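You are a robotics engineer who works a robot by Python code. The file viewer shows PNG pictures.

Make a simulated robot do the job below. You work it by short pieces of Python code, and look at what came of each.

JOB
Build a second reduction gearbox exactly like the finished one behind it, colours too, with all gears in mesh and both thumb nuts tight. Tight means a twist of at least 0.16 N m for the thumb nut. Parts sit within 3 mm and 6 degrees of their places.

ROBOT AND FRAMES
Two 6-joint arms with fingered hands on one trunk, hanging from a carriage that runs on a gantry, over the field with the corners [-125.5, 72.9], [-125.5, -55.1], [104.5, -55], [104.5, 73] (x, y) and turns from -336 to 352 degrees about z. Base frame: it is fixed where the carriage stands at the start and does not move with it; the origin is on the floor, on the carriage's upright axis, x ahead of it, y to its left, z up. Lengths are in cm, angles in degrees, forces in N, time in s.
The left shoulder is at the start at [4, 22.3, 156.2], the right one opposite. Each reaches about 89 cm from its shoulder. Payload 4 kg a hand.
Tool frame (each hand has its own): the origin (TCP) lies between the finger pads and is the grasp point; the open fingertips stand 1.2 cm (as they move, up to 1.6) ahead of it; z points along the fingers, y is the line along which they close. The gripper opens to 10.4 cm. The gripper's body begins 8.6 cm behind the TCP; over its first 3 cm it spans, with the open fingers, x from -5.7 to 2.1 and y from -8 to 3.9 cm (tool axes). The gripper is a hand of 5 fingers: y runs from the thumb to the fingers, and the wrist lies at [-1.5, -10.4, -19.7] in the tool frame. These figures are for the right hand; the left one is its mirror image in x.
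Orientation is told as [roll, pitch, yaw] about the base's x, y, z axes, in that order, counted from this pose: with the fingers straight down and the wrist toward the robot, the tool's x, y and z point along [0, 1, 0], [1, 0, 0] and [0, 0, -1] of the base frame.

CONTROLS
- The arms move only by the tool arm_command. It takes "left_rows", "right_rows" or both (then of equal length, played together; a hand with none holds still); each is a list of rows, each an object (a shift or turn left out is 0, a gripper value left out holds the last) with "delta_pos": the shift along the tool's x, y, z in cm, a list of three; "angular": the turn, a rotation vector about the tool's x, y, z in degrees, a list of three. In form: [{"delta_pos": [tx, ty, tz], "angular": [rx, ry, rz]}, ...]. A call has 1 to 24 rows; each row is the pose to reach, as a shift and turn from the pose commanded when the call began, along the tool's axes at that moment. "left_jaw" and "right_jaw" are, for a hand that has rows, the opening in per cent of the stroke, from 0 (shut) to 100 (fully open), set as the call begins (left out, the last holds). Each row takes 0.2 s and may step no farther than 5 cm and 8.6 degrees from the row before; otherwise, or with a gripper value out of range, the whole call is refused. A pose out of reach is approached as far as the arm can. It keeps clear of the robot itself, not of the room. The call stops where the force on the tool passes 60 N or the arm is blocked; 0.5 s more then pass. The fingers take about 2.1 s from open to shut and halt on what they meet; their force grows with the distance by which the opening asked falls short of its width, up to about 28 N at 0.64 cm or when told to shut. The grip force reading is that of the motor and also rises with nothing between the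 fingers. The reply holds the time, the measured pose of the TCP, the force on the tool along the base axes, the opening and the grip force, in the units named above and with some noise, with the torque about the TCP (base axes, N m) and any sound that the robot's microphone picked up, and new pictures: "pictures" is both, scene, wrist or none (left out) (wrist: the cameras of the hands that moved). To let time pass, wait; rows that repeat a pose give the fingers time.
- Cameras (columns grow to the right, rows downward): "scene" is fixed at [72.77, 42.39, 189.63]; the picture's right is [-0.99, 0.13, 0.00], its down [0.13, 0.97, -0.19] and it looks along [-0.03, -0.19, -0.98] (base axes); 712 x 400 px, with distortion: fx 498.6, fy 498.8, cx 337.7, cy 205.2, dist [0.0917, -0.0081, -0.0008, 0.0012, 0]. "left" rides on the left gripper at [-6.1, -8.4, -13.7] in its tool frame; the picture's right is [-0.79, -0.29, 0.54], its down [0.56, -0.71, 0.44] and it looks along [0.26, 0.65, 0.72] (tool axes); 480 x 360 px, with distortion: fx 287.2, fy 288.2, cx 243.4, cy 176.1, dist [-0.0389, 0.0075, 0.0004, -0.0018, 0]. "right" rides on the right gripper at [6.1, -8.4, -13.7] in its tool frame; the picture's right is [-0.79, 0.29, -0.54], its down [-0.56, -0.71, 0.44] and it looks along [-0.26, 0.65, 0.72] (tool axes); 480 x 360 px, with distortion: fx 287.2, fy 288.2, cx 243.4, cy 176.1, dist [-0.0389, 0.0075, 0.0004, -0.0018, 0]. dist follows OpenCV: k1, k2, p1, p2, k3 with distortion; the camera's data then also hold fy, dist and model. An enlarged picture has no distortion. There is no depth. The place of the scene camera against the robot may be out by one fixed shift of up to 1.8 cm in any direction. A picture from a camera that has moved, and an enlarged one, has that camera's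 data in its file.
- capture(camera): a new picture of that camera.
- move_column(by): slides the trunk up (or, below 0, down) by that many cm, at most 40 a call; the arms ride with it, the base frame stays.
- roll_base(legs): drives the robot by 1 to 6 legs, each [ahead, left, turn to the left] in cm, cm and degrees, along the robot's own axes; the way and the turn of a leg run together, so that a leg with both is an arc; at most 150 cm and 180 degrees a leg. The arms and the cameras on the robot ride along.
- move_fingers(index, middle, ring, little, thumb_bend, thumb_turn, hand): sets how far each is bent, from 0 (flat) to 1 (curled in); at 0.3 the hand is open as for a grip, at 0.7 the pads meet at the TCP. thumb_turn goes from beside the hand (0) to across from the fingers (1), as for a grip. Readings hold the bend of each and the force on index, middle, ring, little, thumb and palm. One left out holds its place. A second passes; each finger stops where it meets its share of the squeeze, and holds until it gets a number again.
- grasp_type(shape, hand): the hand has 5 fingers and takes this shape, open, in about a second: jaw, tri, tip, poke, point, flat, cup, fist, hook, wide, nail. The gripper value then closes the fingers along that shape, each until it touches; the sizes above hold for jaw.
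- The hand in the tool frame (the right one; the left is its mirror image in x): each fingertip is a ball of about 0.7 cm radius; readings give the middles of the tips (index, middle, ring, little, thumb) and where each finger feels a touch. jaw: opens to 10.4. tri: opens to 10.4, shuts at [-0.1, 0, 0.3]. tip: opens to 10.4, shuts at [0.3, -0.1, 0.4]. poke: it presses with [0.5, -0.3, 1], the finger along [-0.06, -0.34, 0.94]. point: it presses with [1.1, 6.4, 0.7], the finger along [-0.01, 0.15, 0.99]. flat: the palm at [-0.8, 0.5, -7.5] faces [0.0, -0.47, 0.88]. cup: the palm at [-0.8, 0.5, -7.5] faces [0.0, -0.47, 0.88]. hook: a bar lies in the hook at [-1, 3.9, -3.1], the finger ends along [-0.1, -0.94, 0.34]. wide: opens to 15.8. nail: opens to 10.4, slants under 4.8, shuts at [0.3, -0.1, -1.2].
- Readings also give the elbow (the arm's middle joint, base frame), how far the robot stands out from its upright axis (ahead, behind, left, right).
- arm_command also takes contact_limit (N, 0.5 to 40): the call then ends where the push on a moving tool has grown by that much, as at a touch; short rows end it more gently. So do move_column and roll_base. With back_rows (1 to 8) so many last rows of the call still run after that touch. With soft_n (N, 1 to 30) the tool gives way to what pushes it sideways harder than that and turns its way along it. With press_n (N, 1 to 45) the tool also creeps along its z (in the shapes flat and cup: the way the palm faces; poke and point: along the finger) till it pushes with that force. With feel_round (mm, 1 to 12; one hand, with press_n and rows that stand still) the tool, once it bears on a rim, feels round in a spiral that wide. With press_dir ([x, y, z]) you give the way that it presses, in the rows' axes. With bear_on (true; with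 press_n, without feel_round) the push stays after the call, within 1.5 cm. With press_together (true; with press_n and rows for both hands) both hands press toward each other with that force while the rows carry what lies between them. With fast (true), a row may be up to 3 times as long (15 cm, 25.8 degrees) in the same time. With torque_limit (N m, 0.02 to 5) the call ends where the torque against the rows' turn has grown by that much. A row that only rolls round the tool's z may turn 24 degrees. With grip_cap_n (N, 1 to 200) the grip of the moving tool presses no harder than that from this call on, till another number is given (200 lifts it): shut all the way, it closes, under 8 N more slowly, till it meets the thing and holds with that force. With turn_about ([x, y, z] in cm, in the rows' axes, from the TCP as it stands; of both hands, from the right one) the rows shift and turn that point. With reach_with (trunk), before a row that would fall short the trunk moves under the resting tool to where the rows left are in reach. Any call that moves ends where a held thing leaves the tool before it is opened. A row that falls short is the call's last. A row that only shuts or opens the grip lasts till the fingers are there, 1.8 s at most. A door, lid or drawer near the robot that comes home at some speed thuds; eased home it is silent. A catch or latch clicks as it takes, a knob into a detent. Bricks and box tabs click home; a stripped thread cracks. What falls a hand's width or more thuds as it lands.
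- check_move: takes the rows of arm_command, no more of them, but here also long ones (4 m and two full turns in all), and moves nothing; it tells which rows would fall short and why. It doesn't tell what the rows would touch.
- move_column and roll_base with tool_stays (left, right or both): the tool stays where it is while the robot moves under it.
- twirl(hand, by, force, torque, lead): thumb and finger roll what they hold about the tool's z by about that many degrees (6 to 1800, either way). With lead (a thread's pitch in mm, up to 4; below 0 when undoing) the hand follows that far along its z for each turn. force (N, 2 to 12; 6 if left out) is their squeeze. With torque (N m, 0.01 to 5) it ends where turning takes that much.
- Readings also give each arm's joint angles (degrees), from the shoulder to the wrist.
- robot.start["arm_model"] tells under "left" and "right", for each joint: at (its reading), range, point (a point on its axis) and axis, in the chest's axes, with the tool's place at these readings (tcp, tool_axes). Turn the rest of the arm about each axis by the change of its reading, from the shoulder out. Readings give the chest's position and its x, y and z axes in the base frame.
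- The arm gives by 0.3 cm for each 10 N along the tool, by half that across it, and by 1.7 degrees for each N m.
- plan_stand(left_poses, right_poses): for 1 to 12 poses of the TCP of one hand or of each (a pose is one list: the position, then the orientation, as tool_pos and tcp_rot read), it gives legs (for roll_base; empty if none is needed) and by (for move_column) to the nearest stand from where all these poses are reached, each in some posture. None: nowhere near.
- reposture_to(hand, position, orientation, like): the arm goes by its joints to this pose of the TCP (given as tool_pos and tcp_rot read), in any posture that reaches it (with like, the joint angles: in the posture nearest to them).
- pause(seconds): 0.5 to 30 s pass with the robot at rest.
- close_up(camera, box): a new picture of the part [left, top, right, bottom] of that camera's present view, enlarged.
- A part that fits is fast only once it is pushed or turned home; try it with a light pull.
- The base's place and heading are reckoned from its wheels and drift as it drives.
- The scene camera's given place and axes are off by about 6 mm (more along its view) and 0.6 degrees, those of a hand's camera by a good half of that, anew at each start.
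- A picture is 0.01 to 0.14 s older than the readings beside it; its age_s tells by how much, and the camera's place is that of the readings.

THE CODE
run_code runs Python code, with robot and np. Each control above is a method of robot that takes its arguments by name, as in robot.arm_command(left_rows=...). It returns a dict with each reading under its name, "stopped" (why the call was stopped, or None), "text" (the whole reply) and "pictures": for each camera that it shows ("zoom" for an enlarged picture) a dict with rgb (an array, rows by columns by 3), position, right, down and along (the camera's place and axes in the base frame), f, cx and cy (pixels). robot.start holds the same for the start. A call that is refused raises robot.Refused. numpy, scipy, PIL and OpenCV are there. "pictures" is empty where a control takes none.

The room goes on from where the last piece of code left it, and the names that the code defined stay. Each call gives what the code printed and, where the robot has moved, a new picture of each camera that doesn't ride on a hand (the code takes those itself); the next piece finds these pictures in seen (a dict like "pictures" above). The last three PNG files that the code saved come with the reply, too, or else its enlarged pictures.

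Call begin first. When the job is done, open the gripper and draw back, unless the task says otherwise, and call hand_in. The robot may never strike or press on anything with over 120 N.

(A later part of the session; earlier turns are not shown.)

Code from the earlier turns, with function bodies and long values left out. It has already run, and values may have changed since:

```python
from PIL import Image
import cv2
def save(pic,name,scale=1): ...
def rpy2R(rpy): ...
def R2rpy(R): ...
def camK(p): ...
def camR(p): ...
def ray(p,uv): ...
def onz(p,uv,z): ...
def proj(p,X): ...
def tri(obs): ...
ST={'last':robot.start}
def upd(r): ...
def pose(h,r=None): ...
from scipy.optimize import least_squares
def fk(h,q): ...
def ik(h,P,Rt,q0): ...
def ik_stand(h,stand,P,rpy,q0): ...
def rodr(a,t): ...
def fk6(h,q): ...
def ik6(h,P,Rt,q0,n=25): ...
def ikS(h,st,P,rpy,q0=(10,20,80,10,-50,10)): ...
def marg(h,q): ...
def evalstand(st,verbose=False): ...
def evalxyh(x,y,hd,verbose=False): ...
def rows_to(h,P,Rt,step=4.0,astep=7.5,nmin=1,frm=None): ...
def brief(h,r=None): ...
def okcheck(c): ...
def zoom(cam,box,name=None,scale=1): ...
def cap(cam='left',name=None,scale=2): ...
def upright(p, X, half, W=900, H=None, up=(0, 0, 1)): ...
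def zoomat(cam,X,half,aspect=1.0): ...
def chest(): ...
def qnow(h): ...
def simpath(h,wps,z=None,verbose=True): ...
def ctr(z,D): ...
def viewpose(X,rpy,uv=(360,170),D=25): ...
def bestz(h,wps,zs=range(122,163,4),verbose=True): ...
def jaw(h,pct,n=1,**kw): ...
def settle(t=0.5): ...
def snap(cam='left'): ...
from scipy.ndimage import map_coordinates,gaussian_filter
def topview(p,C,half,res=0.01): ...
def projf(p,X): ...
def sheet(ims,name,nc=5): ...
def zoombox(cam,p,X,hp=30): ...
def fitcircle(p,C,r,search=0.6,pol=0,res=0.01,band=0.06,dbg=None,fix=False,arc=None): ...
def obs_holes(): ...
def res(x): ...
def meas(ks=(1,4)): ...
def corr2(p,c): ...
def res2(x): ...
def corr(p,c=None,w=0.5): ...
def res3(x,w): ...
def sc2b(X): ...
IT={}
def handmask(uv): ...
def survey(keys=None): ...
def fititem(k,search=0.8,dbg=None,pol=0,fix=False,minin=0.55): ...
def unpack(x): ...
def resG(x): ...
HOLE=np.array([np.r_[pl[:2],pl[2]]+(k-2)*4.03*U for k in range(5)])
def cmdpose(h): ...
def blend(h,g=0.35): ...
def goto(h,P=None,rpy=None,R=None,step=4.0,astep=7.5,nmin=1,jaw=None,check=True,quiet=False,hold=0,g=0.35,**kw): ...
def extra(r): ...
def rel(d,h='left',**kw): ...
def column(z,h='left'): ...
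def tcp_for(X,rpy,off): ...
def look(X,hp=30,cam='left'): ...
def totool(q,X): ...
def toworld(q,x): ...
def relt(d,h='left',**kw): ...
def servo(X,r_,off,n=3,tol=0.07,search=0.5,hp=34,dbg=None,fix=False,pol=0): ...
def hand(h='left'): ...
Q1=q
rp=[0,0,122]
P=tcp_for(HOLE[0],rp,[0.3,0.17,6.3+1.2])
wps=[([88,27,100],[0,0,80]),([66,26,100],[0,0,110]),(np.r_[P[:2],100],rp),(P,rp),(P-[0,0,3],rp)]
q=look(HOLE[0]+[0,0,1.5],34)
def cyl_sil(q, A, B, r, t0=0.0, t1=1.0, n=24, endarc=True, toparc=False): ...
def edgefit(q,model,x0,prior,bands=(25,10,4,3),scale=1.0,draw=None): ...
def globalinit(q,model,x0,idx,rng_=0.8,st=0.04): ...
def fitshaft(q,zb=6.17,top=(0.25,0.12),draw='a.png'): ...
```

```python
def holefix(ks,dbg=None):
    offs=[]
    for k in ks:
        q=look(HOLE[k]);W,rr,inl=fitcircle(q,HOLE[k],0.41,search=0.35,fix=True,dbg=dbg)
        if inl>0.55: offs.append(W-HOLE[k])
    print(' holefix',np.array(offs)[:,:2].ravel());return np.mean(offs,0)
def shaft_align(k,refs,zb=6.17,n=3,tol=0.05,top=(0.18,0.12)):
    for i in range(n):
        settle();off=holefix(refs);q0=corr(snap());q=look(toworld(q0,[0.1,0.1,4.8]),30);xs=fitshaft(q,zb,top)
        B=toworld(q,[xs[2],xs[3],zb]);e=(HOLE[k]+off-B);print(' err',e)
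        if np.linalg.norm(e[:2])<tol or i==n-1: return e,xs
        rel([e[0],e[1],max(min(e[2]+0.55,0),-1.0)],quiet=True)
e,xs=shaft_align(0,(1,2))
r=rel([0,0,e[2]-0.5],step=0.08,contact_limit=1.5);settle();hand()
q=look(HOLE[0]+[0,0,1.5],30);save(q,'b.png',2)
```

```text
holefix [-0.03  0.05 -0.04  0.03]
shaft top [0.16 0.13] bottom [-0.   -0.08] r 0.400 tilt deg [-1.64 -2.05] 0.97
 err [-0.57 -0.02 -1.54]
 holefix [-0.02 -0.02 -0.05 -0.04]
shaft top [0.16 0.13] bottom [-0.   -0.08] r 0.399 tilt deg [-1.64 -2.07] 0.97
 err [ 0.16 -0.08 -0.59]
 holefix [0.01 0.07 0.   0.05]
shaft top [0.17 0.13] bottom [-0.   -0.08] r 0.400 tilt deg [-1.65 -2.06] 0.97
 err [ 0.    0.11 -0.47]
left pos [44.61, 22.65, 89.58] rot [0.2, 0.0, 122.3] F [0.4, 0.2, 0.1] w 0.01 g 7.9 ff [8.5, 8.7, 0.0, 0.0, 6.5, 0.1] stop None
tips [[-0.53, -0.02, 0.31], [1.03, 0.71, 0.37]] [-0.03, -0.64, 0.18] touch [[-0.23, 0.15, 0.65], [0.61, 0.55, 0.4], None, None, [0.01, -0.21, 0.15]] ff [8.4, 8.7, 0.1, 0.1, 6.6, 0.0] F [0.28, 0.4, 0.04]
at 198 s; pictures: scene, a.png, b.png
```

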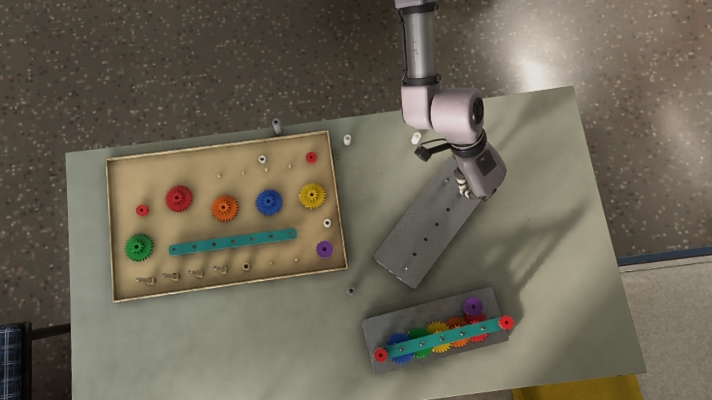

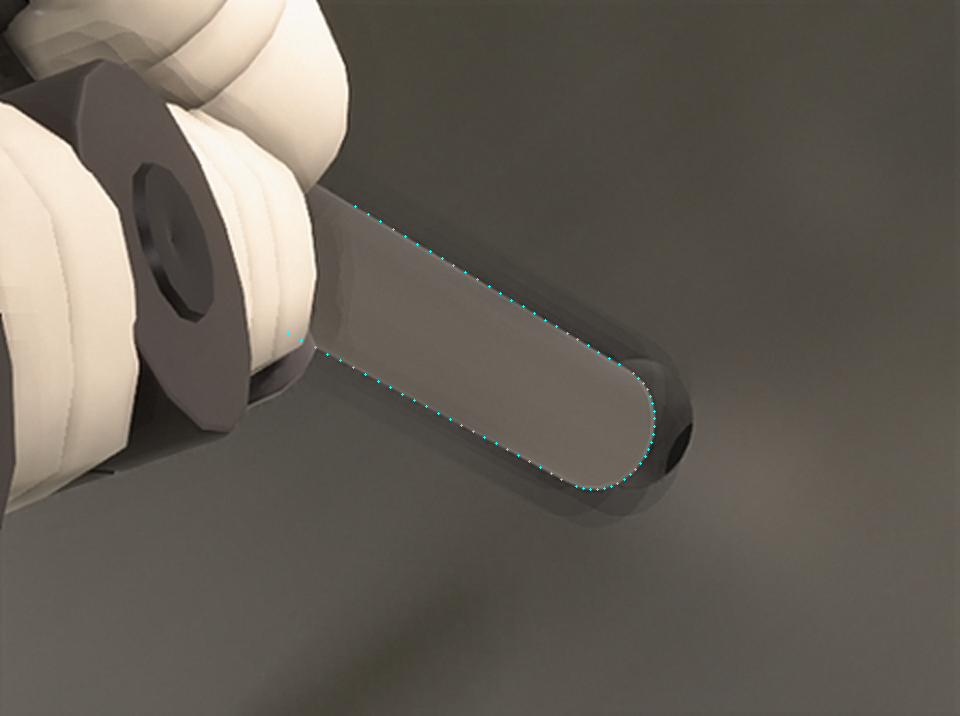

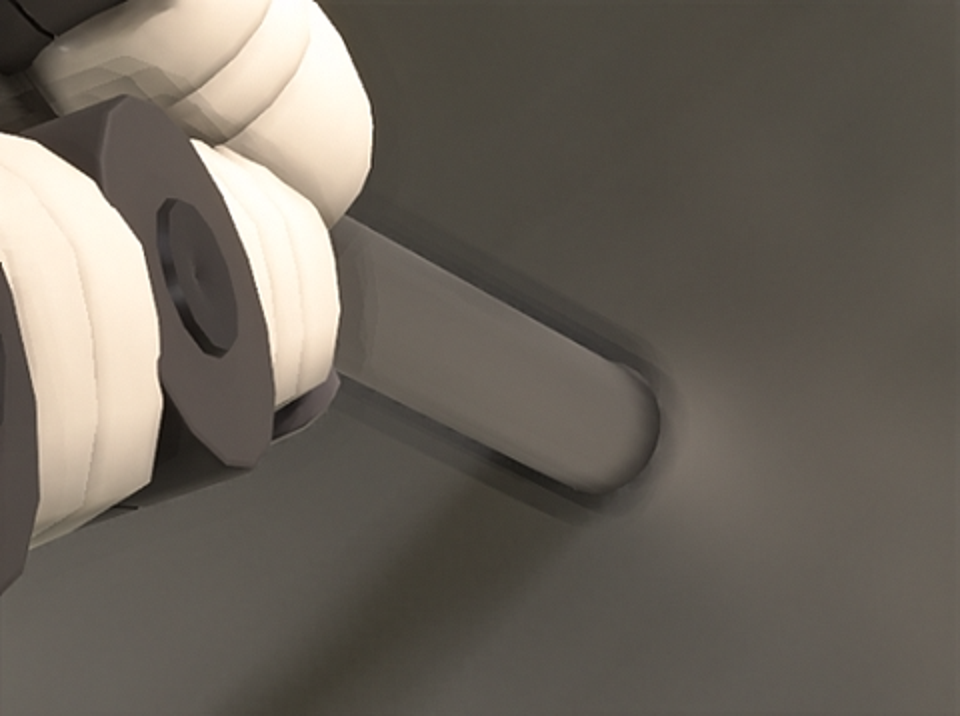

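```python
r=rel([0,0,-1.6],step=0.1,contact_limit=3.5);settle();hand();brief('left')
q=look(HOLE[0]+[0,0,3],45);save(q,'b.png',2)
```

```text
left pos [44.67, 22.66, 88.82] rot [0.2, -0.1, 122.3] F [1.7, 1.5, 0.7] w 0.01 g 11.8 ff [11.1, 10.9, 0.0, 0.0, 10.0, 0.1] stop stopped in row 10 (left hand): the force on the tool changed by as much as was asked; the commanded pose now lies on the row's line, as far along as the tool got
tips [[-0.53, -0.02, 0.31], [1.03, 0.71, 0.37]] [-0.01, -0.65, 0.27] touch [[-0.23, 0.09, 0.61], [0.62, 0.46, 0.53], None, None, [0.01, -0.07, 0.24]] ff [10.1, 9.5, 0.1, 0.0, 6.7, 0.0] F [1.13, 1.22, 0.41]
left pos [44.68, 22.66, 88.81] rot [0.1, 0.0, 122.3] F [1.13, 1.22, 0.41] w 0.02 g 8.2 ff [10.1, 9.5, 0.1, 0.0, 6.7, 0.0] stop None
at 202 s; pictures: scene, b.png
```

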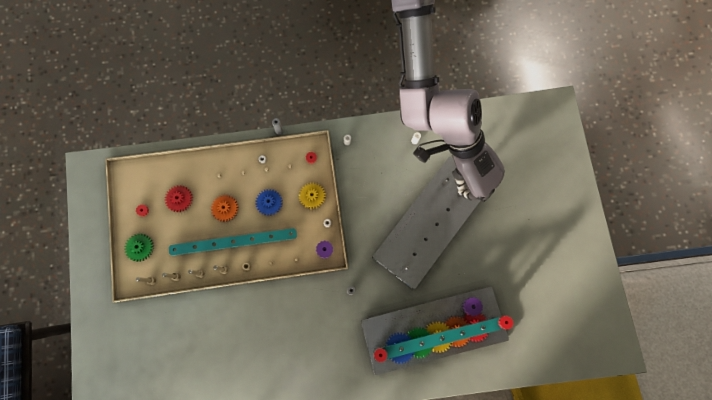

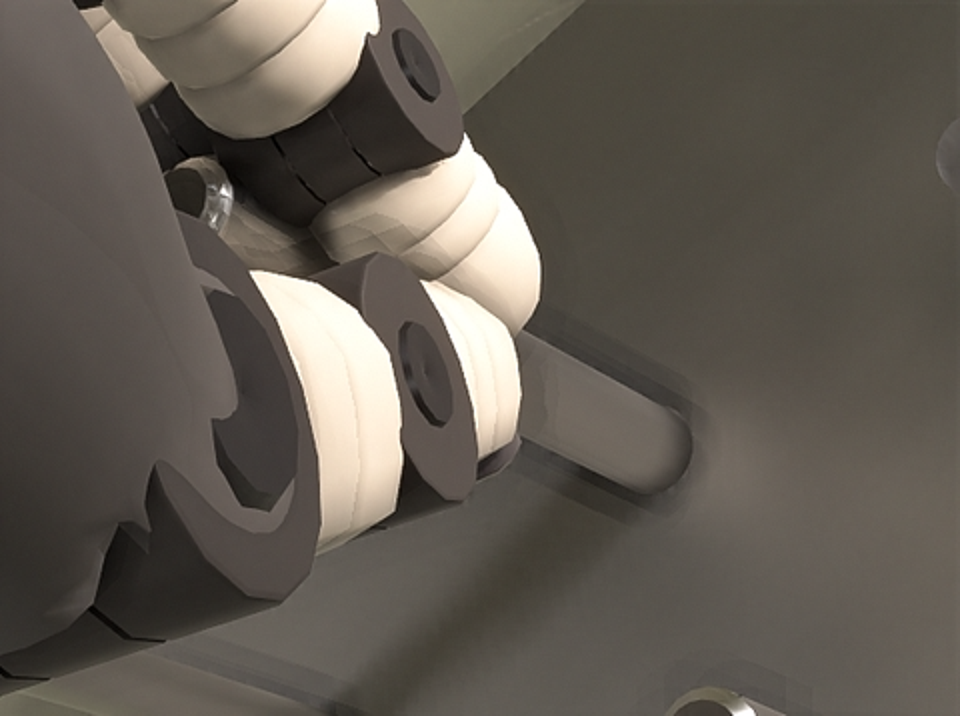

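```python
jaw('left',25);settle();hand()
def measure_top(X,r_,poses,search=0.4,dbg=None):
    ob=[]
    for P_,r2 in poses:
        if P_ is not None: goto('left',P_,r2,quiet=True)
        settle();q=look(X);W,rr,inl=fitcircle(q,X,r_,search=search,dbg=dbg);ob.append((q,projf(q,W)[0]));print('  ',W,round(rr,3),inl)
    Xn,e=tri(ob);print(' tri',Xn,e);return Xn
rel([0,0,4.5],step=1.5)
dbg=[];T0=measure_top(HOLE[0]+[0,0,6.35],0.275,[(None,None),([47,15,96],[0,0,140]),([40.5,23,96],[0,0,135])],dbg=dbg);sheet(dbg,'a.png')
```

```text
tips [[-0.81, 1.92, 0.37], [1.01, 1.97, 0.44]] [0.04, -2.09, 0.34] touch None ff [0.1, 0.0, 0.0, 0.0, 0.0, 0.0] F [-0.24, -0.15, 0.04]
left pos [44.55, 22.68, 93.22] rot [0.2, 0.0, 122.3] F [0.1, 0.4, 0.6] w 2.53 g 0.2 ff [0.0, 0.0, 0.0, 0.1, 0.0, 0.0] stop None
   [44.71 22.78 90.38] 0.27 1.0
   [44.56 22.73 90.38] 0.274 1.0
   [44.61 22.8  90.38] 0.271 1.0
 tri [44.57 22.8  90.27] [0.07, 0.08, 0.01]
at 208 s; pictures: scene, a.png
```

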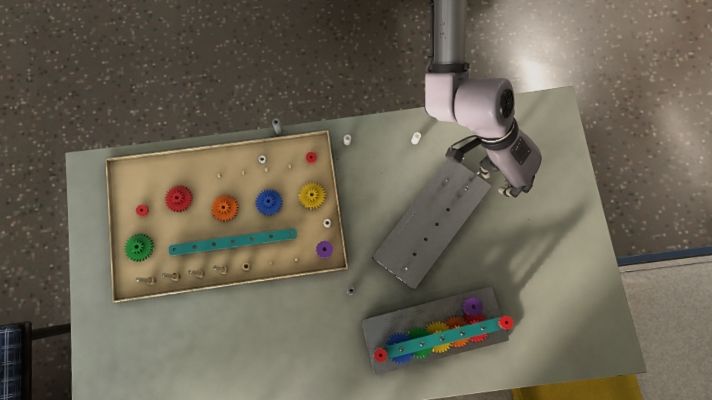

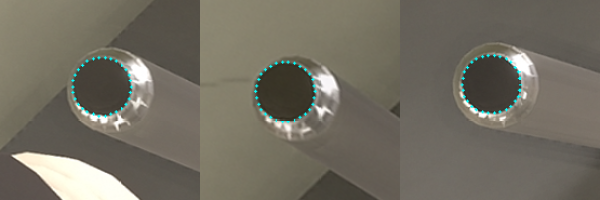

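```python
def travel(wps,look_ahead=(),minm=6,step=3.5,prefer=None):
    allw=list(wps)+list(look_ahead);m=simpath('left',allw,verbose=False)
    if m<18:
        zc=chest()[3];out=[]
        for z in range(132,163,2):
            st=list(chest());st[3]=z;p,R=pose('left');q,e=ikS('left',st,p,R2rpy(R),qnow('left'))
            if e<0.1: out.append((min(simpath('left',allw,z,False),25)-0.05*abs(z-zc),z))
        mb,zb=max(out)
        if mb>m+3: print(' trunk',zb,'margin',round(mb,1));column(zb);m=mb
    if m<minm: raise RuntimeError('margin %s'%m)
    for P_,r_ in wps: goto('left',P_,r_,step=step,quiet=True)
    brief('left')
def pick_shaft(key,yaw,via):
    rp=[0,0,yaw];X=IT[key];P=tcp_for(X,rp,[0.13,0.15,2.5]);jaw('left',30)
    travel(via+[(P+[0,0,3],rp),(P,rp)],[(P-[0,0,4.2],rp),(P+[0,0,7],rp)],minm=3)
    W,t=servo(X,0.27,[0.13,0.15],n=4,tol=0.08)
    r=relt([0,0,t[2]+1.55],step=1.0,contact_limit=4)
    if r['stopped']: raise RuntimeError('touch')
    jaw('left',0,grip_cap_n=11);settle(1);hand();zp=pose('left')[0][2]
    rel([0,0,2.5],step=0.4,quiet=True);rel([0,0,4],step=1);settle();hand()
    q=look(toworld(corr(snap()),[0.1,0.1,4.8]),30);return fitshaft(q,top=(0.18,0.12))
def carry_shaft(k,via,yaw=122):
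    rp=[0,0,yaw];P=tcp_for(HOLE[k],rp,[0.05,0,6.3+1.4])
    travel(via+[(np.r_[P[:2],99],rp),(P,rp)],[(P-[0,0,3],rp)]);settle();hand()
goto('left',[50,24,98],[0,0,125])
pick_shaft('s3',75,[([66,26,98],[0,0,110]),([88,27,98],[0,0,80])])
```

```text
left pos [50.29, 23.94, 98.04] rot [0.2, 0.0, 124.9] F [-0.2, -0.9, -0.4] w 2.53 g 0.0 ff [0.0, 0.1, 0.0, 0.1, 0.0, 0.1] stop None
left pos [96.79, 31.46, 92.72] rot [-0.1, 0.0, 75.0] F [0.0, 0.9, -0.3] w 2.94 g 0.0 ff [0.1, 0.1, 0.0, 0.0, 0.1, 0.1] stop None
 servo [96.69 31.55 90.2 ] r 0.27 0.89 tool [0.19 0.03 2.56]
 servo [96.62 31.67 90.2 ] r 0.27 0.88 tool [0.11 0.07 2.6 ]
left pos [96.63, 31.28, 88.63] rot [-0.1, 0.0, 75.0] F [-0.4, 0.2, 0.7] w 2.94 g 0.1 ff [0.0, 0.0, 0.0, 0.0, 0.1, 0.0] stop None
tips [[-0.67, 0.06, 0.34], [1.05, 0.79, 0.45]] [-0.15, -0.74, 0.23] touch [[-0.06, 0.15, 0.14], [0.6, 0.52, 0.47], None, None, [0.18, -0.22, 0.12]] ff [3.8, 7.0, 0.0, 0.1, 4.8, 0.1] F [-0.25, 0.37, 0.05]
left pos [96.54, 31.41, 95.14] rot [-0.1, 0.0, 75.0] F [0.4, -0.1, -1.2] w 0.0 g 7.5 ff [4.1, 6.8, 0.0, 0.1, 6.0, 0.0] stop None
tips [[-0.62, 0.08, 0.46], [0.99, 0.69, 0.41]] [0.04, -0.74, 0.2] touch [[-0.09, 0.02, 0.34], [0.62, 0.55, 0.44], None, None, [0.06, -0.21, 0.29]] ff [4.2, 6.8, 0.0, 0.1, 6.0, 0.0] F [0.13, -0.03, -0.51]
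shaft top [0.21 0.11] bottom [-0.03  0.31] r 0.390 tilt deg [-2.35  1.95] 0.96
at 224 s; pictures: scene, a.png
```

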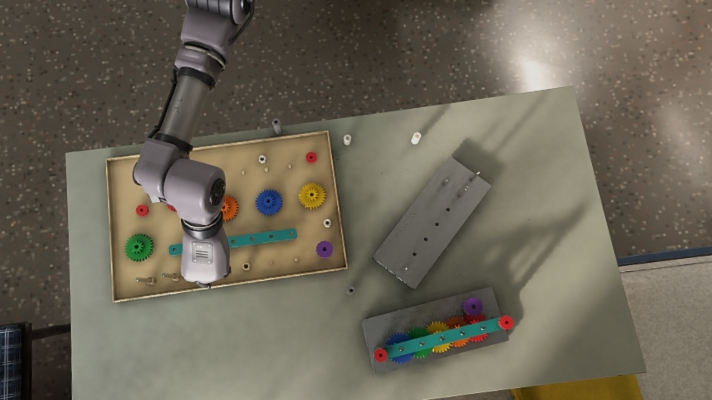

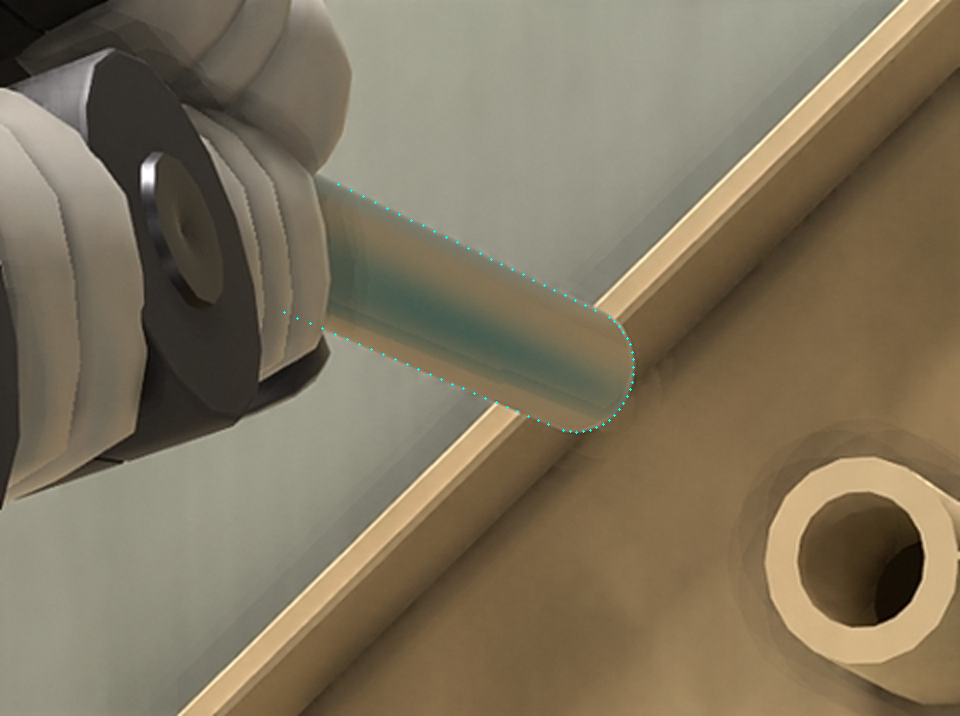

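```python
def insert_shaft(k,refs):
    e,xs=shaft_align(k,refs,n=4,tol=0.07)
    if np.linalg.norm(e[:2])>0.15: raise RuntimeError('not aligned')
    r=rel([e[0],e[1],e[2]-0.5],step=0.08,contact_limit=1.8);settle();hand()
    if r['stopped']: 
        q=look(HOLE[k]+[0,0,1.5],30);save(q,'b.png',2);print('stopped early');return False
    relt([0.7*(xs[2]-xs[0]),0.7*(xs[3]-xs[1]),0.2],step=0.1,quiet=True)
    r=rel([0,0,-1.4],step=0.1,contact_limit=3.5);settle();hand()
    q=look(HOLE[k]+[0,0,3],45);save(q,'b.png',2);return pose('left')[0][2]<88.95
rel([0,0,4],quiet=True)
carry_shaft(1,[([88,27,99.5],[0,0,80]),([66,26,99.5],[0,0,110])])
ok=insert_shaft(1,(2,3));print(ok)
```

```text
left pos [47.39, 25.26, 91.62] rot [0.2, 0.2, 122.0] F [-0.4, -0.5, 0.2] w 0.0 g 8.4 ff [0.9, 8.8, 0.1, 0.0, 10.3, 0.1] stop None
tips [[-0.48, -0.06, 0.3], [1.02, 0.68, 0.26]] [0.01, -0.8, 0.23] touch [[0.07, 0.22, -1.24], [0.6, 0.4, 0.34], None, None, [0.09, -0.21, 0.2]] ff [0.8, 7.5, 0.0, 0.0, 8.1, 0.0] F [0.08, 0.12, -0.03]
 holefix [-0.01  0.07 -0.04  0.04]
shaft top [0.24 0.11] bottom [-0.27  0.43] r 0.401 tilt deg [-5.07  3.21] 1.0
 err [ 0.11 -0.21 -1.47]
 holefix [ 0.02 -0.07  0.   -0.08]
shaft top [0.24 0.11] bottom [-0.27  0.43] r 0.401 tilt deg [-5.05  3.21] 1.0
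 err [-0.11 -0.07 -0.69]
 holefix [0.04 0.04 0.02 0.01]
shaft top [0.24 0.1 ] bottom [-0.27  0.43] r 0.401 tilt deg [-5.03  3.21] 1.0
 err [ 0.1  -0.1  -0.46]
 holefix [-0.01  0.04 -0.04  0.01]
shaft top [0.24 0.11] bottom [-0.28  0.43] r 0.401 tilt deg [-5.09  3.13] 0.99
 err [-0.01 -0.08 -0.42]
left pos [47.66, 25.06, 89.74] rot [0.2, 0.1, 122.0] F [0.0, 0.8, -0.5] w 0.0 g 7.9 ff [7.0, 9.1, 0.1, 0.0, 7.9, 0.1] stop None
tips [[-0.48, -0.06, 0.3], [1.02, 0.68, 0.26]] [0.01, -0.8, 0.23] touch [[-0.22, 0.13, 0.43], [0.61, 0.36, 0.37], None, None, [0.09, -0.09, 0.15]] ff [7.2, 8.9, 0.0, 0.0, 7.9, 0.0] F [-0.17, 0.14, -0.26]
left pos [47.66, 25.42, 88.67] rot [0.3, 0.0, 122.0] F [-0.7, -0.2, 2.8] w 0.0 g 9.5 ff [0.1, 7.9, 0.0, 0.0, 10.1, 0.0] stop stopped in row 13 (left hand): the force on the tool changed by as much as was asked; the commanded pose now lies on the row's line, as far along as the tool got
tips [[-0.45, -0.09, 0.31], [1.02, 0.66, 0.38]] [0.02, -0.75, 0.25] touch [None, [0.56, 0.44, 0.51], None, None, [0.0, -0.23, 0.31]] ff [0.0, 7.3, 0.0, 0.0, 9.2, 0.0] F [-0.14, 0.16, 2.49]
True
at 243 s; pictures: scene, a.png, b.png
```

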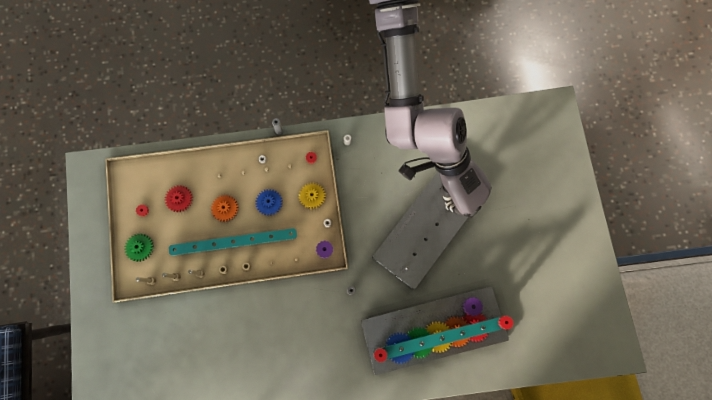

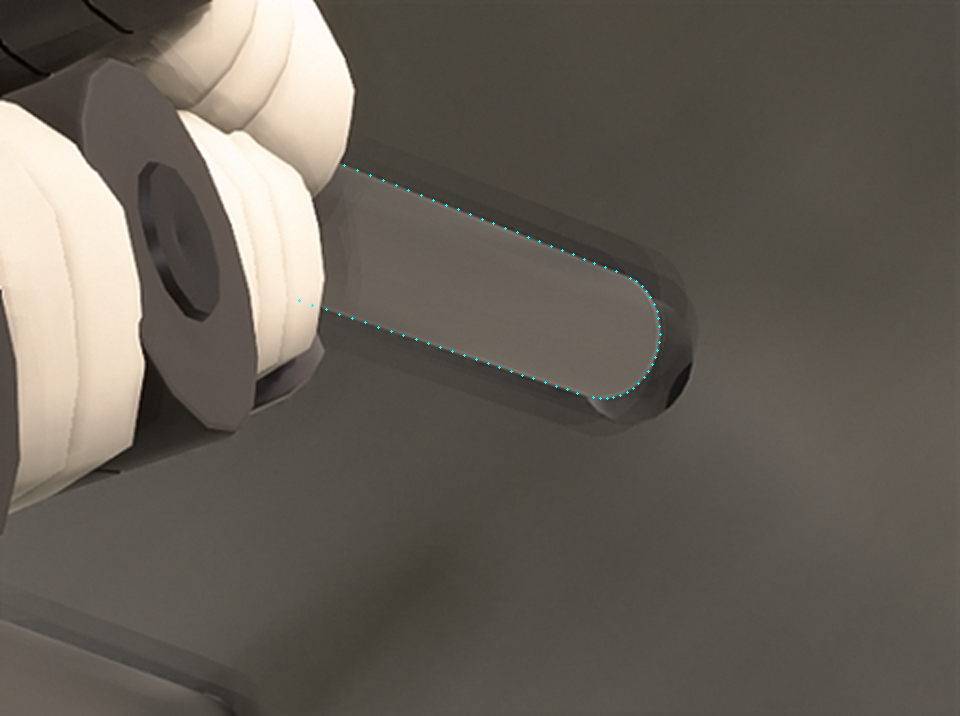

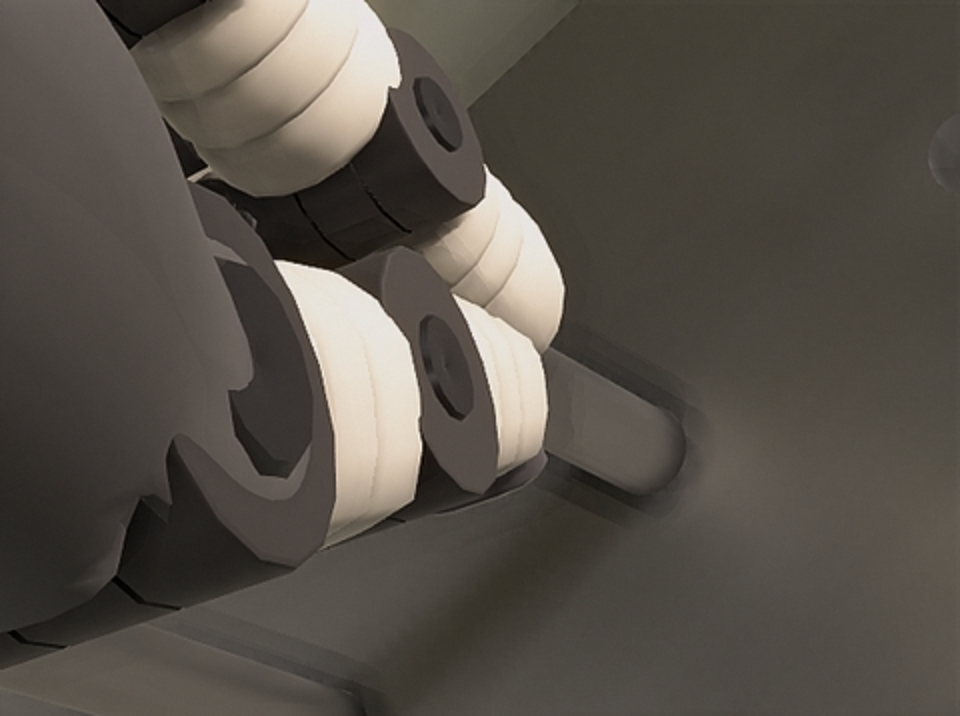

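```python
def pick_shaft(key,yaw,via,cap=7):
    rp=[0,0,yaw];X=IT[key];P=tcp_for(X,rp,[0.17,0.15,2.5]);jaw('left',30)
    travel(via+[(P+[0,0,3],rp),(P,rp)],[(P-[0,0,4.2],rp),(P+[0,0,7],rp)],minm=3)
    W,t=servo(X,0.27,[0.17,0.15],n=4,tol=0.08)
    r=relt([0,0,t[2]+1.55],step=1.0,contact_limit=4)
    if r['stopped']: raise RuntimeError('touch')
    jaw('left',0,grip_cap_n=cap);settle(1);hand();zp=pose('left')[0][2]
    rel([0,0,2.5],step=0.4,quiet=True);rel([0,0,4],step=1);settle();hand()
    q=look(toworld(corr(snap()),[0.1,0.1,4.8]),30);return fitshaft(q,top=(0.2,0.12))
def release_shaft(k):
    jaw('left',25);settle();rel([0,0,4.5],step=1.5,quiet=True);settle()
    X=HOLE[k]+[0,0,6.27];q=look(X);W,rr,inl=fitcircle(q,X,0.275,search=0.5);print(' top seen',W-X,round(rr,3),inl)
    rel([0,0,4.5],quiet=True)
release_shaft(1)
pick_shaft('s2',70,[([66,26,98],[0,0,110]),([88,27,98],[0,0,80])])
```

```text
top seen [-0.14  0.09  0.  ] 0.273 1.0
left pos [101.61, 31.24, 93.02] rot [-0.1, 0.0, 69.9] F [0.3, 0.2, 0.0] w 3.06 g 0.1 ff [0.0, 0.0, 0.0, 0.1, 0.1, 0.1] stop None
 servo [101.61  31.69  90.2 ] r 0.27 0.74 tool [0.22 0.39 2.73]
 servo [101.68  31.65  90.2 ] r 0.27 0.84 tool [0.15 0.01 2.76]
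 servo [101.58  31.7   90.2 ] r 0.27 0.84 tool [0.2  0.15 2.83]
left pos [101.59, 31.58, 88.71] rot [-0.1, 0.1, 69.9] F [0.2, -0.4, -0.2] w 3.06 g 0.2 ff [0.1, 0.0, 0.0, 0.0, 0.0, 0.0] stop None
tips [[-0.61, 0.58, 0.44], [1.04, 0.56, 0.25]] [-0.03, -0.89, 0.23] touch [[-0.17, 0.31, 0.43], [0.47, 0.27, 0.41], None, None, [0.06, -0.23, 0.31]] ff [4.1, 3.8, 0.0, 0.1, 6.1, 0.0] F [0.22, 0.0, -0.23]
left pos [101.55, 31.53, 94.95] rot [0.0, -0.1, 69.9] F [0.0, -0.8, -0.4] w 0.05 g 7.3 ff [4.0, 4.0, 0.0, 0.0, 6.2, 0.0] stop None
tips [[-0.61, 0.58, 0.44], [1.04, 0.56, 0.25]] [-0.03, -0.89, 0.23] touch [[-0.26, 0.29, 0.39], [0.51, 0.25, 0.27], None, None, [0.1, -0.22, 0.3]] ff [4.0, 3.9, 0.0, 0.1, 6.1, 0.0] F [0.19, -0.07, -0.45]
shaft top [0.14 0.13] bottom [ 0.06 -0.26] r 0.393 tilt deg [-0.76 -3.84] 0.99
at 264 s; pictures: scene, a.png
```

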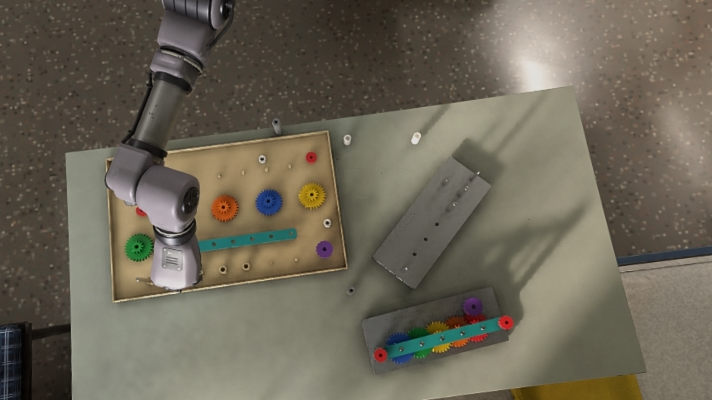

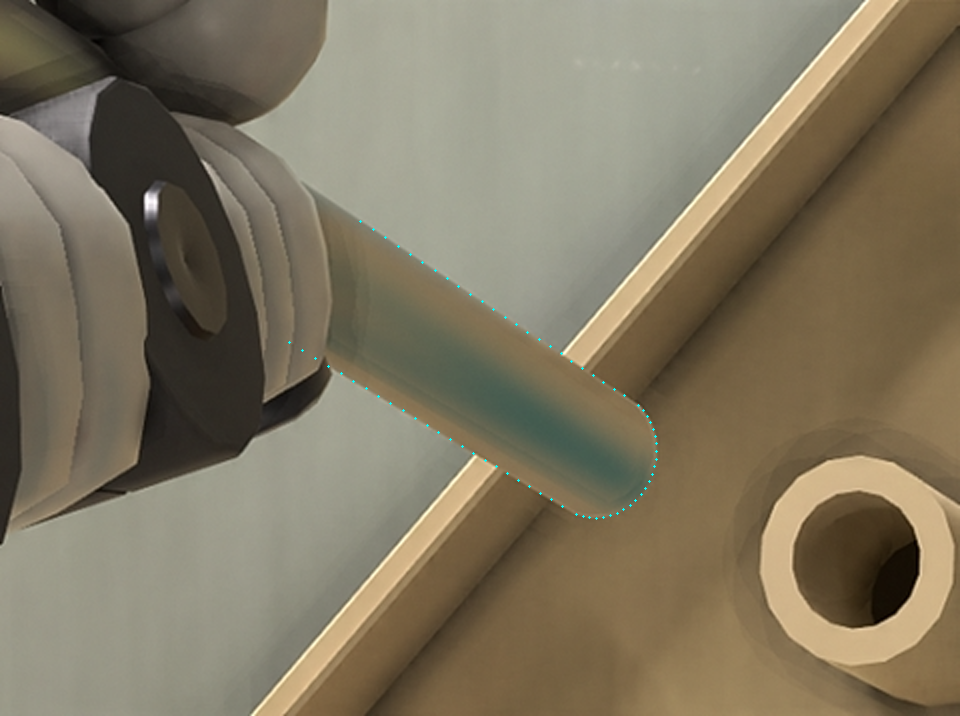

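```python
rel([0,0,4.5],quiet=True)
carry_shaft(2,[([88,27,99.5],[0,0,80]),([66,26,99.5],[0,0,110])])
ok=insert_shaft(2,(3,4));print(ok)
```

```text
left pos [50.73, 28.25, 91.88] rot [0.3, 0.0, 121.8] F [-0.3, 0.1, 0.2] w 0.01 g 7.5 ff [5.1, 4.2, 0.1, 0.0, 5.2, 0.0] stop None
tips [[-0.6, 0.59, 0.38], [0.93, 0.5, 0.43]] [0.04, -0.82, 0.3] touch [[-0.16, 0.29, 0.38], [0.54, 0.23, 0.42], None, None, [0.04, -0.21, 0.29]] ff [5.1, 4.1, 0.1, 0.0, 5.4, 0.1] F [-0.4, -0.16, -0.55]
 holefix [0.06 0.05 0.04 0.03]
shaft top [0.16 0.13] bottom [ 0.11 -0.48] r 0.396 tilt deg [-0.52 -5.97] 0.99
 err [-0.34  0.57 -1.71]
 holefix [-0.03  0.1  -0.05  0.08]
shaft top [0.17 0.12] bottom [ 0.11 -0.48] r 0.397 tilt deg [-0.56 -5.92] 0.99
 err [ 0.12 -0.03 -0.76]
 holefix [ 0.03 -0.01  0.01 -0.03]
shaft top [0.22 0.1 ] bottom [-0.01 -0.34] r 0.399 tilt deg [-2.2  -4.34] 0.97
 err [-0.03 -0.25 -0.47]
 holefix [ 0.01  0.08 -0.01  0.06]
shaft top [0.19 0.11] bottom [-0.   -0.39] r 0.399 tilt deg [-1.84 -4.97] 0.97
 err [-0.01  0.   -0.45]
left pos [50.27, 28.71, 89.5] rot [0.3, -0.1, 121.8] F [0.2, -0.4, -1.1] w 0.01 g 6.8 ff [5.2, 4.2, 0.0, 0.0, 5.3, 0.0] stop None
tips [[-0.53, 0.49, 0.43], [1.05, 0.35, 0.35]] [-0.03, -0.89, 0.34] touch [[-0.2, 0.13, 0.35], [0.6, 0.19, 0.31], None, None, [0.05, -0.32, 0.38]] ff [4.9, 3.9, 0.1, 0.0, 4.8, 0.0] F [0.01, 0.44, -0.52]
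left pos [50.5, 28.61, 88.71] rot [0.3, -0.1, 121.8] F [-0.1, -0.7, 2.4] w 0.01 g 6.8 ff [5.1, 5.5, 0.0, 0.1, 5.9, 0.0] stop stopped in row 11 (left hand): the force on the tool changed by as much as was asked; the commanded pose now lies on the row's line, as far along as the tool got
tips [[-0.53, 0.49, 0.43], [1.05, 0.35, 0.35]] [-0.03, -0.89, 0.34] touch [[-0.23, 0.16, 0.5], [0.61, 0.21, 0.46], None, None, [0.14, -0.34, 0.3]] ff [4.9, 5.3, 0.0, 0.1, 5.7, 0.0] F [-0.17, -0.28, 1.51]
True
at 283 s; pictures: scene, a.png, b.png
```

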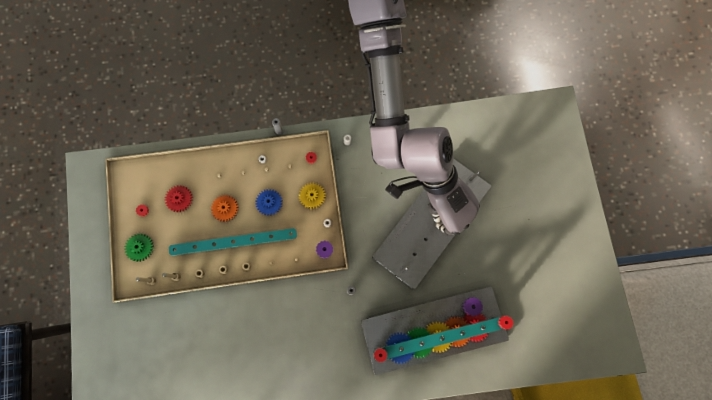

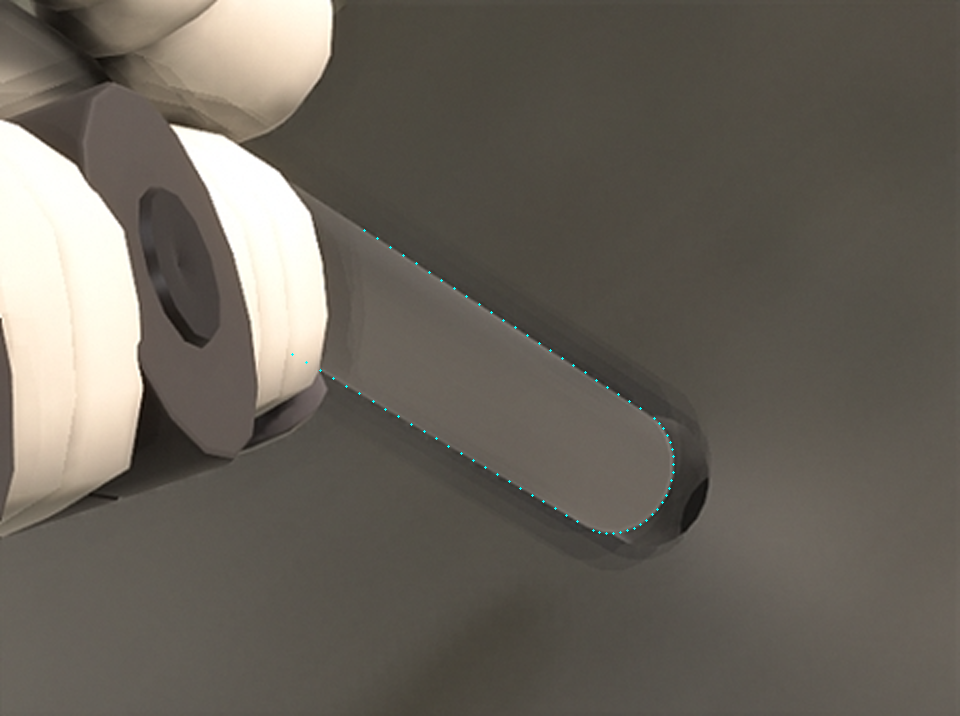

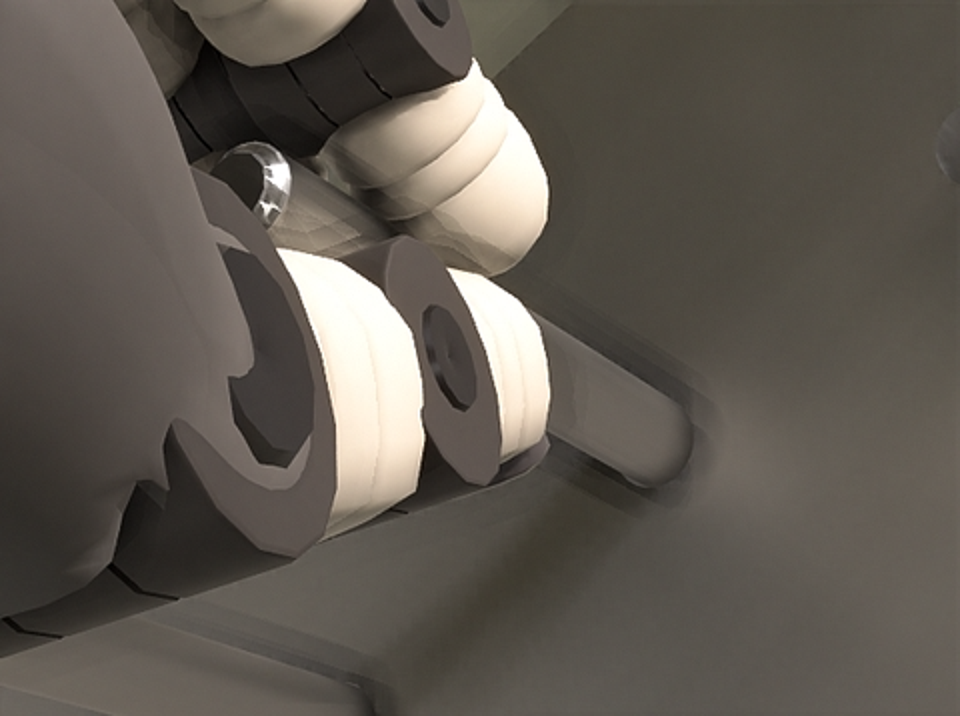

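```python
def holefix(ks,dbg=None):
    offs=[]
    for k in ks:
        X,r_=(HOLE[k],0.41) if isinstance(k,int) else (IT[k],{'stA':0.19,'stB':0.19,'pin':0.295}.get(k,0.275))
        q=look(X);W,rr,inl=fitcircle(q,X,r_,search=0.35,fix=True,dbg=dbg)
        if inl>0.55: offs.append(W-X)
    print(' holefix',np.array(offs)[:,:2].ravel());return np.mean(offs,0)
release_shaft(2)
pick_shaft('s1',65,[([66,26,98],[0,0,110]),([88,27,98],[0,0,80])])
rel([0,0,4.5],quiet=True)
carry_shaft(3,[([88,27,99.5],[0,0,80]),([66,28,99.5],[0,0,110])])
ok=insert_shaft(3,(4,'stB'));print(ok)
```

```text
top seen [-0.24  0.1   0.  ] 0.273 0.99
left pos [106.77, 31.56, 92.79] rot [-0.1, -0.1, 65.2] F [0.2, 0.0, 0.2] w 3.05 g 0.0 ff [0.0, 0.1, 0.0, 0.0, 0.0, 0.0] stop None
 servo [106.67  31.58  90.22] r 0.27 0.77 tool [ 0.14 -0.07  2.56]
 servo [106.49  31.68  90.22] r 0.27 0.74 tool [0.2  0.16 2.47]
left pos [106.56, 31.27, 88.81] rot [-0.1, -0.1, 65.2] F [-0.4, 0.1, -0.3] w 3.05 g 0.0 ff [0.1, 0.0, 0.0, 0.0, 0.1, 0.1] stop None
tips [[-0.62, 0.47, 0.36], [1.03, 0.99, 0.44]] [0.05, -0.41, 0.25] touch [[-0.06, 0.39, 0.31], [0.63, 0.71, 0.34], None, None, [0.1, 0.09, 0.29]] ff [3.4, 6.2, 0.1, 0.1, 5.9, 0.1] F [-0.22, 0.14, 0.1]
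left pos [106.63, 31.25, 95.04] rot [0.0, -0.3, 65.3] F [-0.3, 0.3, 0.0] w 0.02 g 7.2 ff [2.9, 7.1, 0.1, 0.1, 6.1, 0.0] stop None
tips [[-0.62, 0.47, 0.36], [1.03, 0.99, 0.44]] [-0.07, -0.41, 0.28] touch [[-0.15, 0.48, 0.24], [0.61, 0.7, 0.36], None, None, [0.18, 0.16, 0.31]] ff [2.8, 7.0, 0.1, 0.0, 6.1, 0.0] F [-0.1, 0.05, -0.49]
shaft top [0.09 0.13] bottom [0.15 0.08] r 0.387 tilt deg [ 0.54 -0.54] 1.0
left pos [53.59, 31.01, 91.91] rot [-0.2, -0.2, 121.9] F [-0.3, -0.3, 0.2] w 0.02 g 6.9 ff [3.1, 6.9, 0.1, 0.1, 5.9, 0.0] stop None
tips [[-0.62, 0.47, 0.36], [1.03, 0.99, 0.44]] [-0.07, -0.41, 0.28] touch [[-0.09, 0.54, 0.25], [0.58, 0.65, 0.38], None, None, [0.21, 0.06, 0.35]] ff [3.1, 6.9, 0.0, 0.0, 5.9, 0.0] F [-0.04, 0.06, 0.27]
 holefix [ 0.05  0.   -0.02  0.  ]
shaft top [0.07 0.13] bottom [0.09 0.08] r 0.394 tilt deg [ 0.14 -0.51] 0.99
 err [-0.08  0.17 -1.62]
 holefix [0.11 0.06 0.04 0.04]
shaft top [0.07 0.13] bottom [0.08 0.08] r 0.394 tilt deg [ 0.14 -0.52] 0.97
 err [-0.   -0.15 -0.54]
 holefix [-0.01  0.04 -0.07  0.07]
shaft top [0.07 0.13] bottom [0.08 0.08] r 0.394 tilt deg [ 0.15 -0.52] 0.99
 err [ 0.11  0.03 -0.64]
 holefix [0.08 0.05 0.01 0.03]
shaft top [0.07 0.13] bottom [0.08 0.08] r 0.394 tilt deg [ 0.14 -0.51] 0.97
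 err [ 0.05 -0.13 -0.39]
left pos [53.41, 31.06, 89.76] rot [0.2, 0.2, 122.0] F [0.5, 0.0, -0.9] w 0.03 g 6.9 ff [3.1, 7.7, 0.0, 0.0, 6.0, 0.0] stop None
tips [[-0.51, 0.55, 0.27], [1.03, 0.99, 0.44]] [0.0, -0.43, 0.23] touch [[-0.17, 0.52, 0.36], [0.63, 0.71, 0.41], None, None, [0.18, 0.1, 0.29]] ff [3.1, 7.7, 0.0, 0.0, 5.9, 0.1] F [-0.11, -0.1, -0.43]
left pos [53.54, 31.12, 89.19] rot [0.2, 0.1, 122.1] F [0.7, -0.6, 1.2] w 0.07 g 7.1 ff [3.5, 8.0, 0.0, 0.0, 6.4, 0.0] stop stopped in row 7 (left hand): the force on the tool changed by as much as was asked; the commanded pose now lies on the row's line, as far along as the tool got
tips [[-0.61, 0.38, 0.2], [1.0, 1.0, 0.31]] [0.02, -0.39, 0.26] touch [[-0.12, 0.5, 0.19], [0.62, 0.68, 0.47], None, None, [0.21, 0.05, 0.29]] ff [3.4, 7.9, 0.0, 0.0, 6.0, 0.1] F [0.28, -0.53, 0.05]
False
at 321 s; pictures: scene, a.png, b.png
```

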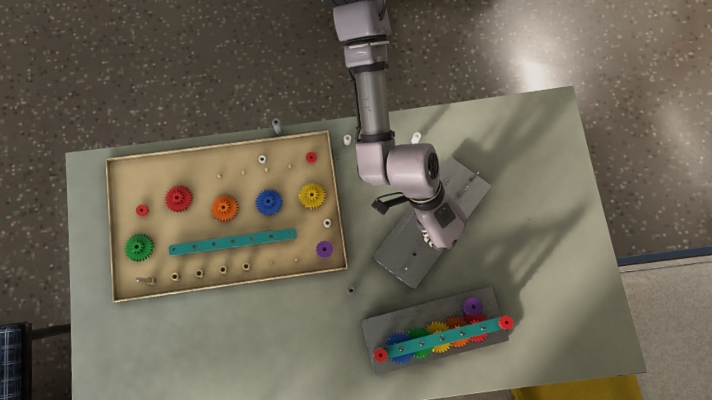

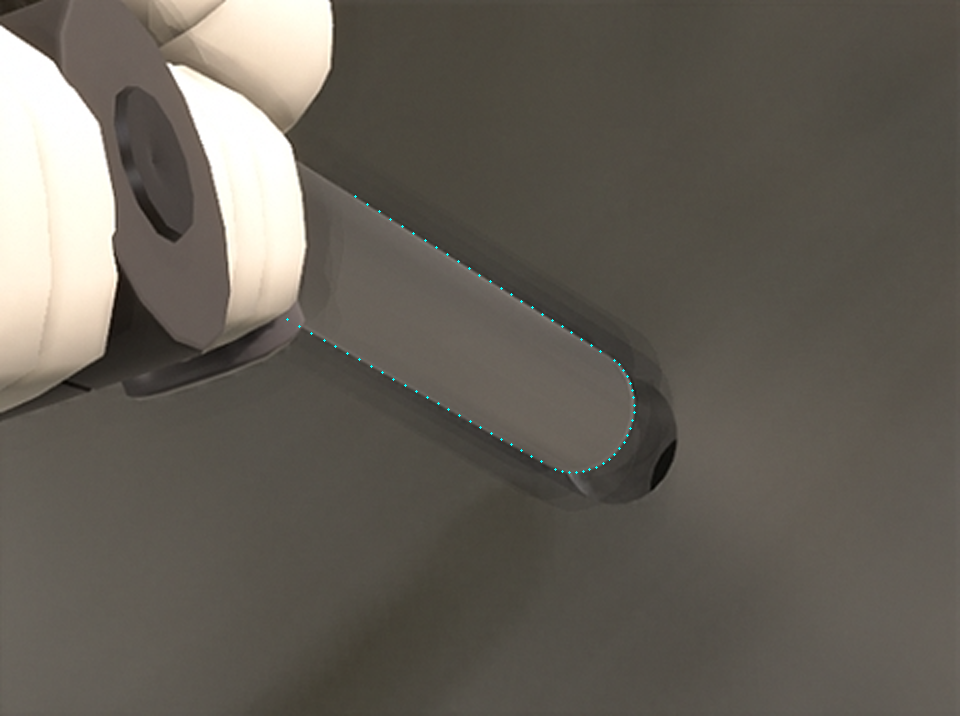

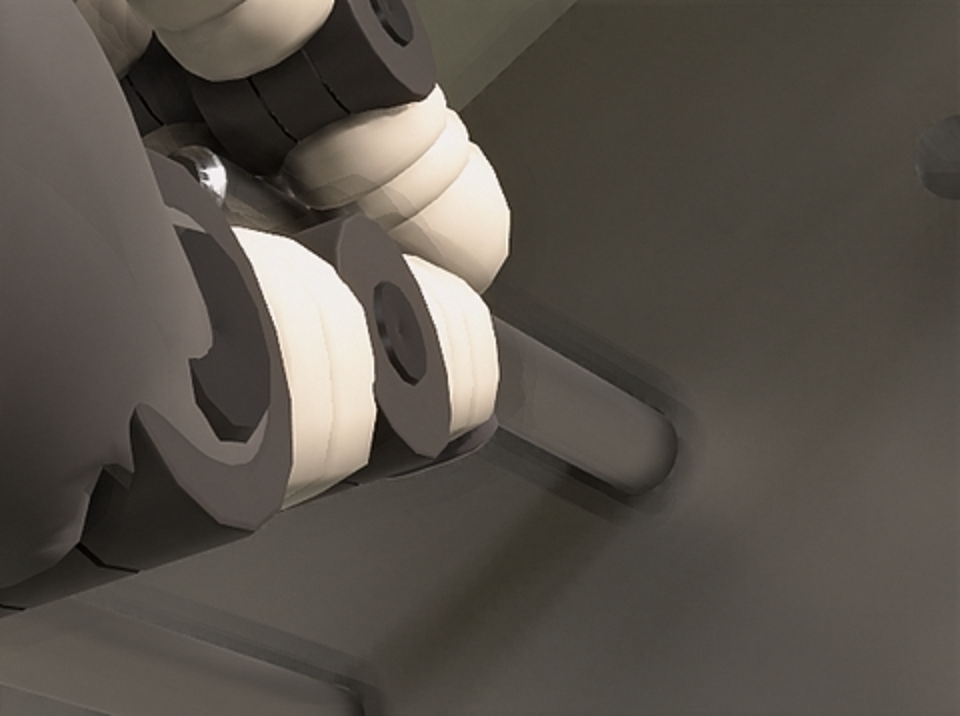

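```python
r=rel([0,0,-0.8],step=0.08,contact_limit=4);settle();hand()
release_shaft(3)
save(look(HOLE[2]+[0,0,5],90),'a.png',2)
```

```text
left pos [53.52, 31.08, 88.97] rot [0.2, 0.2, 122.1] F [1.3, -0.5, 1.4] w 0.0 g 7.1 ff [3.5, 7.5, 0.1, 0.1, 6.6, 0.0] stop stopped in row 6 (left hand): the force on the tool changed by as much as was asked; the commanded pose now lies on the row's line, as far along as the tool got
tips [[-0.64, 0.37, 0.3], [1.0, 0.89, 0.24]] [0.05, -0.54, 0.31] touch [[-0.07, 0.38, 0.25], [0.6, 0.76, 0.41], None, None, [0.23, -0.03, 0.29]] ff [3.5, 7.0, 0.1, 0.1, 6.8, 0.1] F [1.23, -0.89, 1.24]
 top seen [-0.12  0.11  0.  ] 0.272 1.0
at 327 s; pictures: scene, a.png
```

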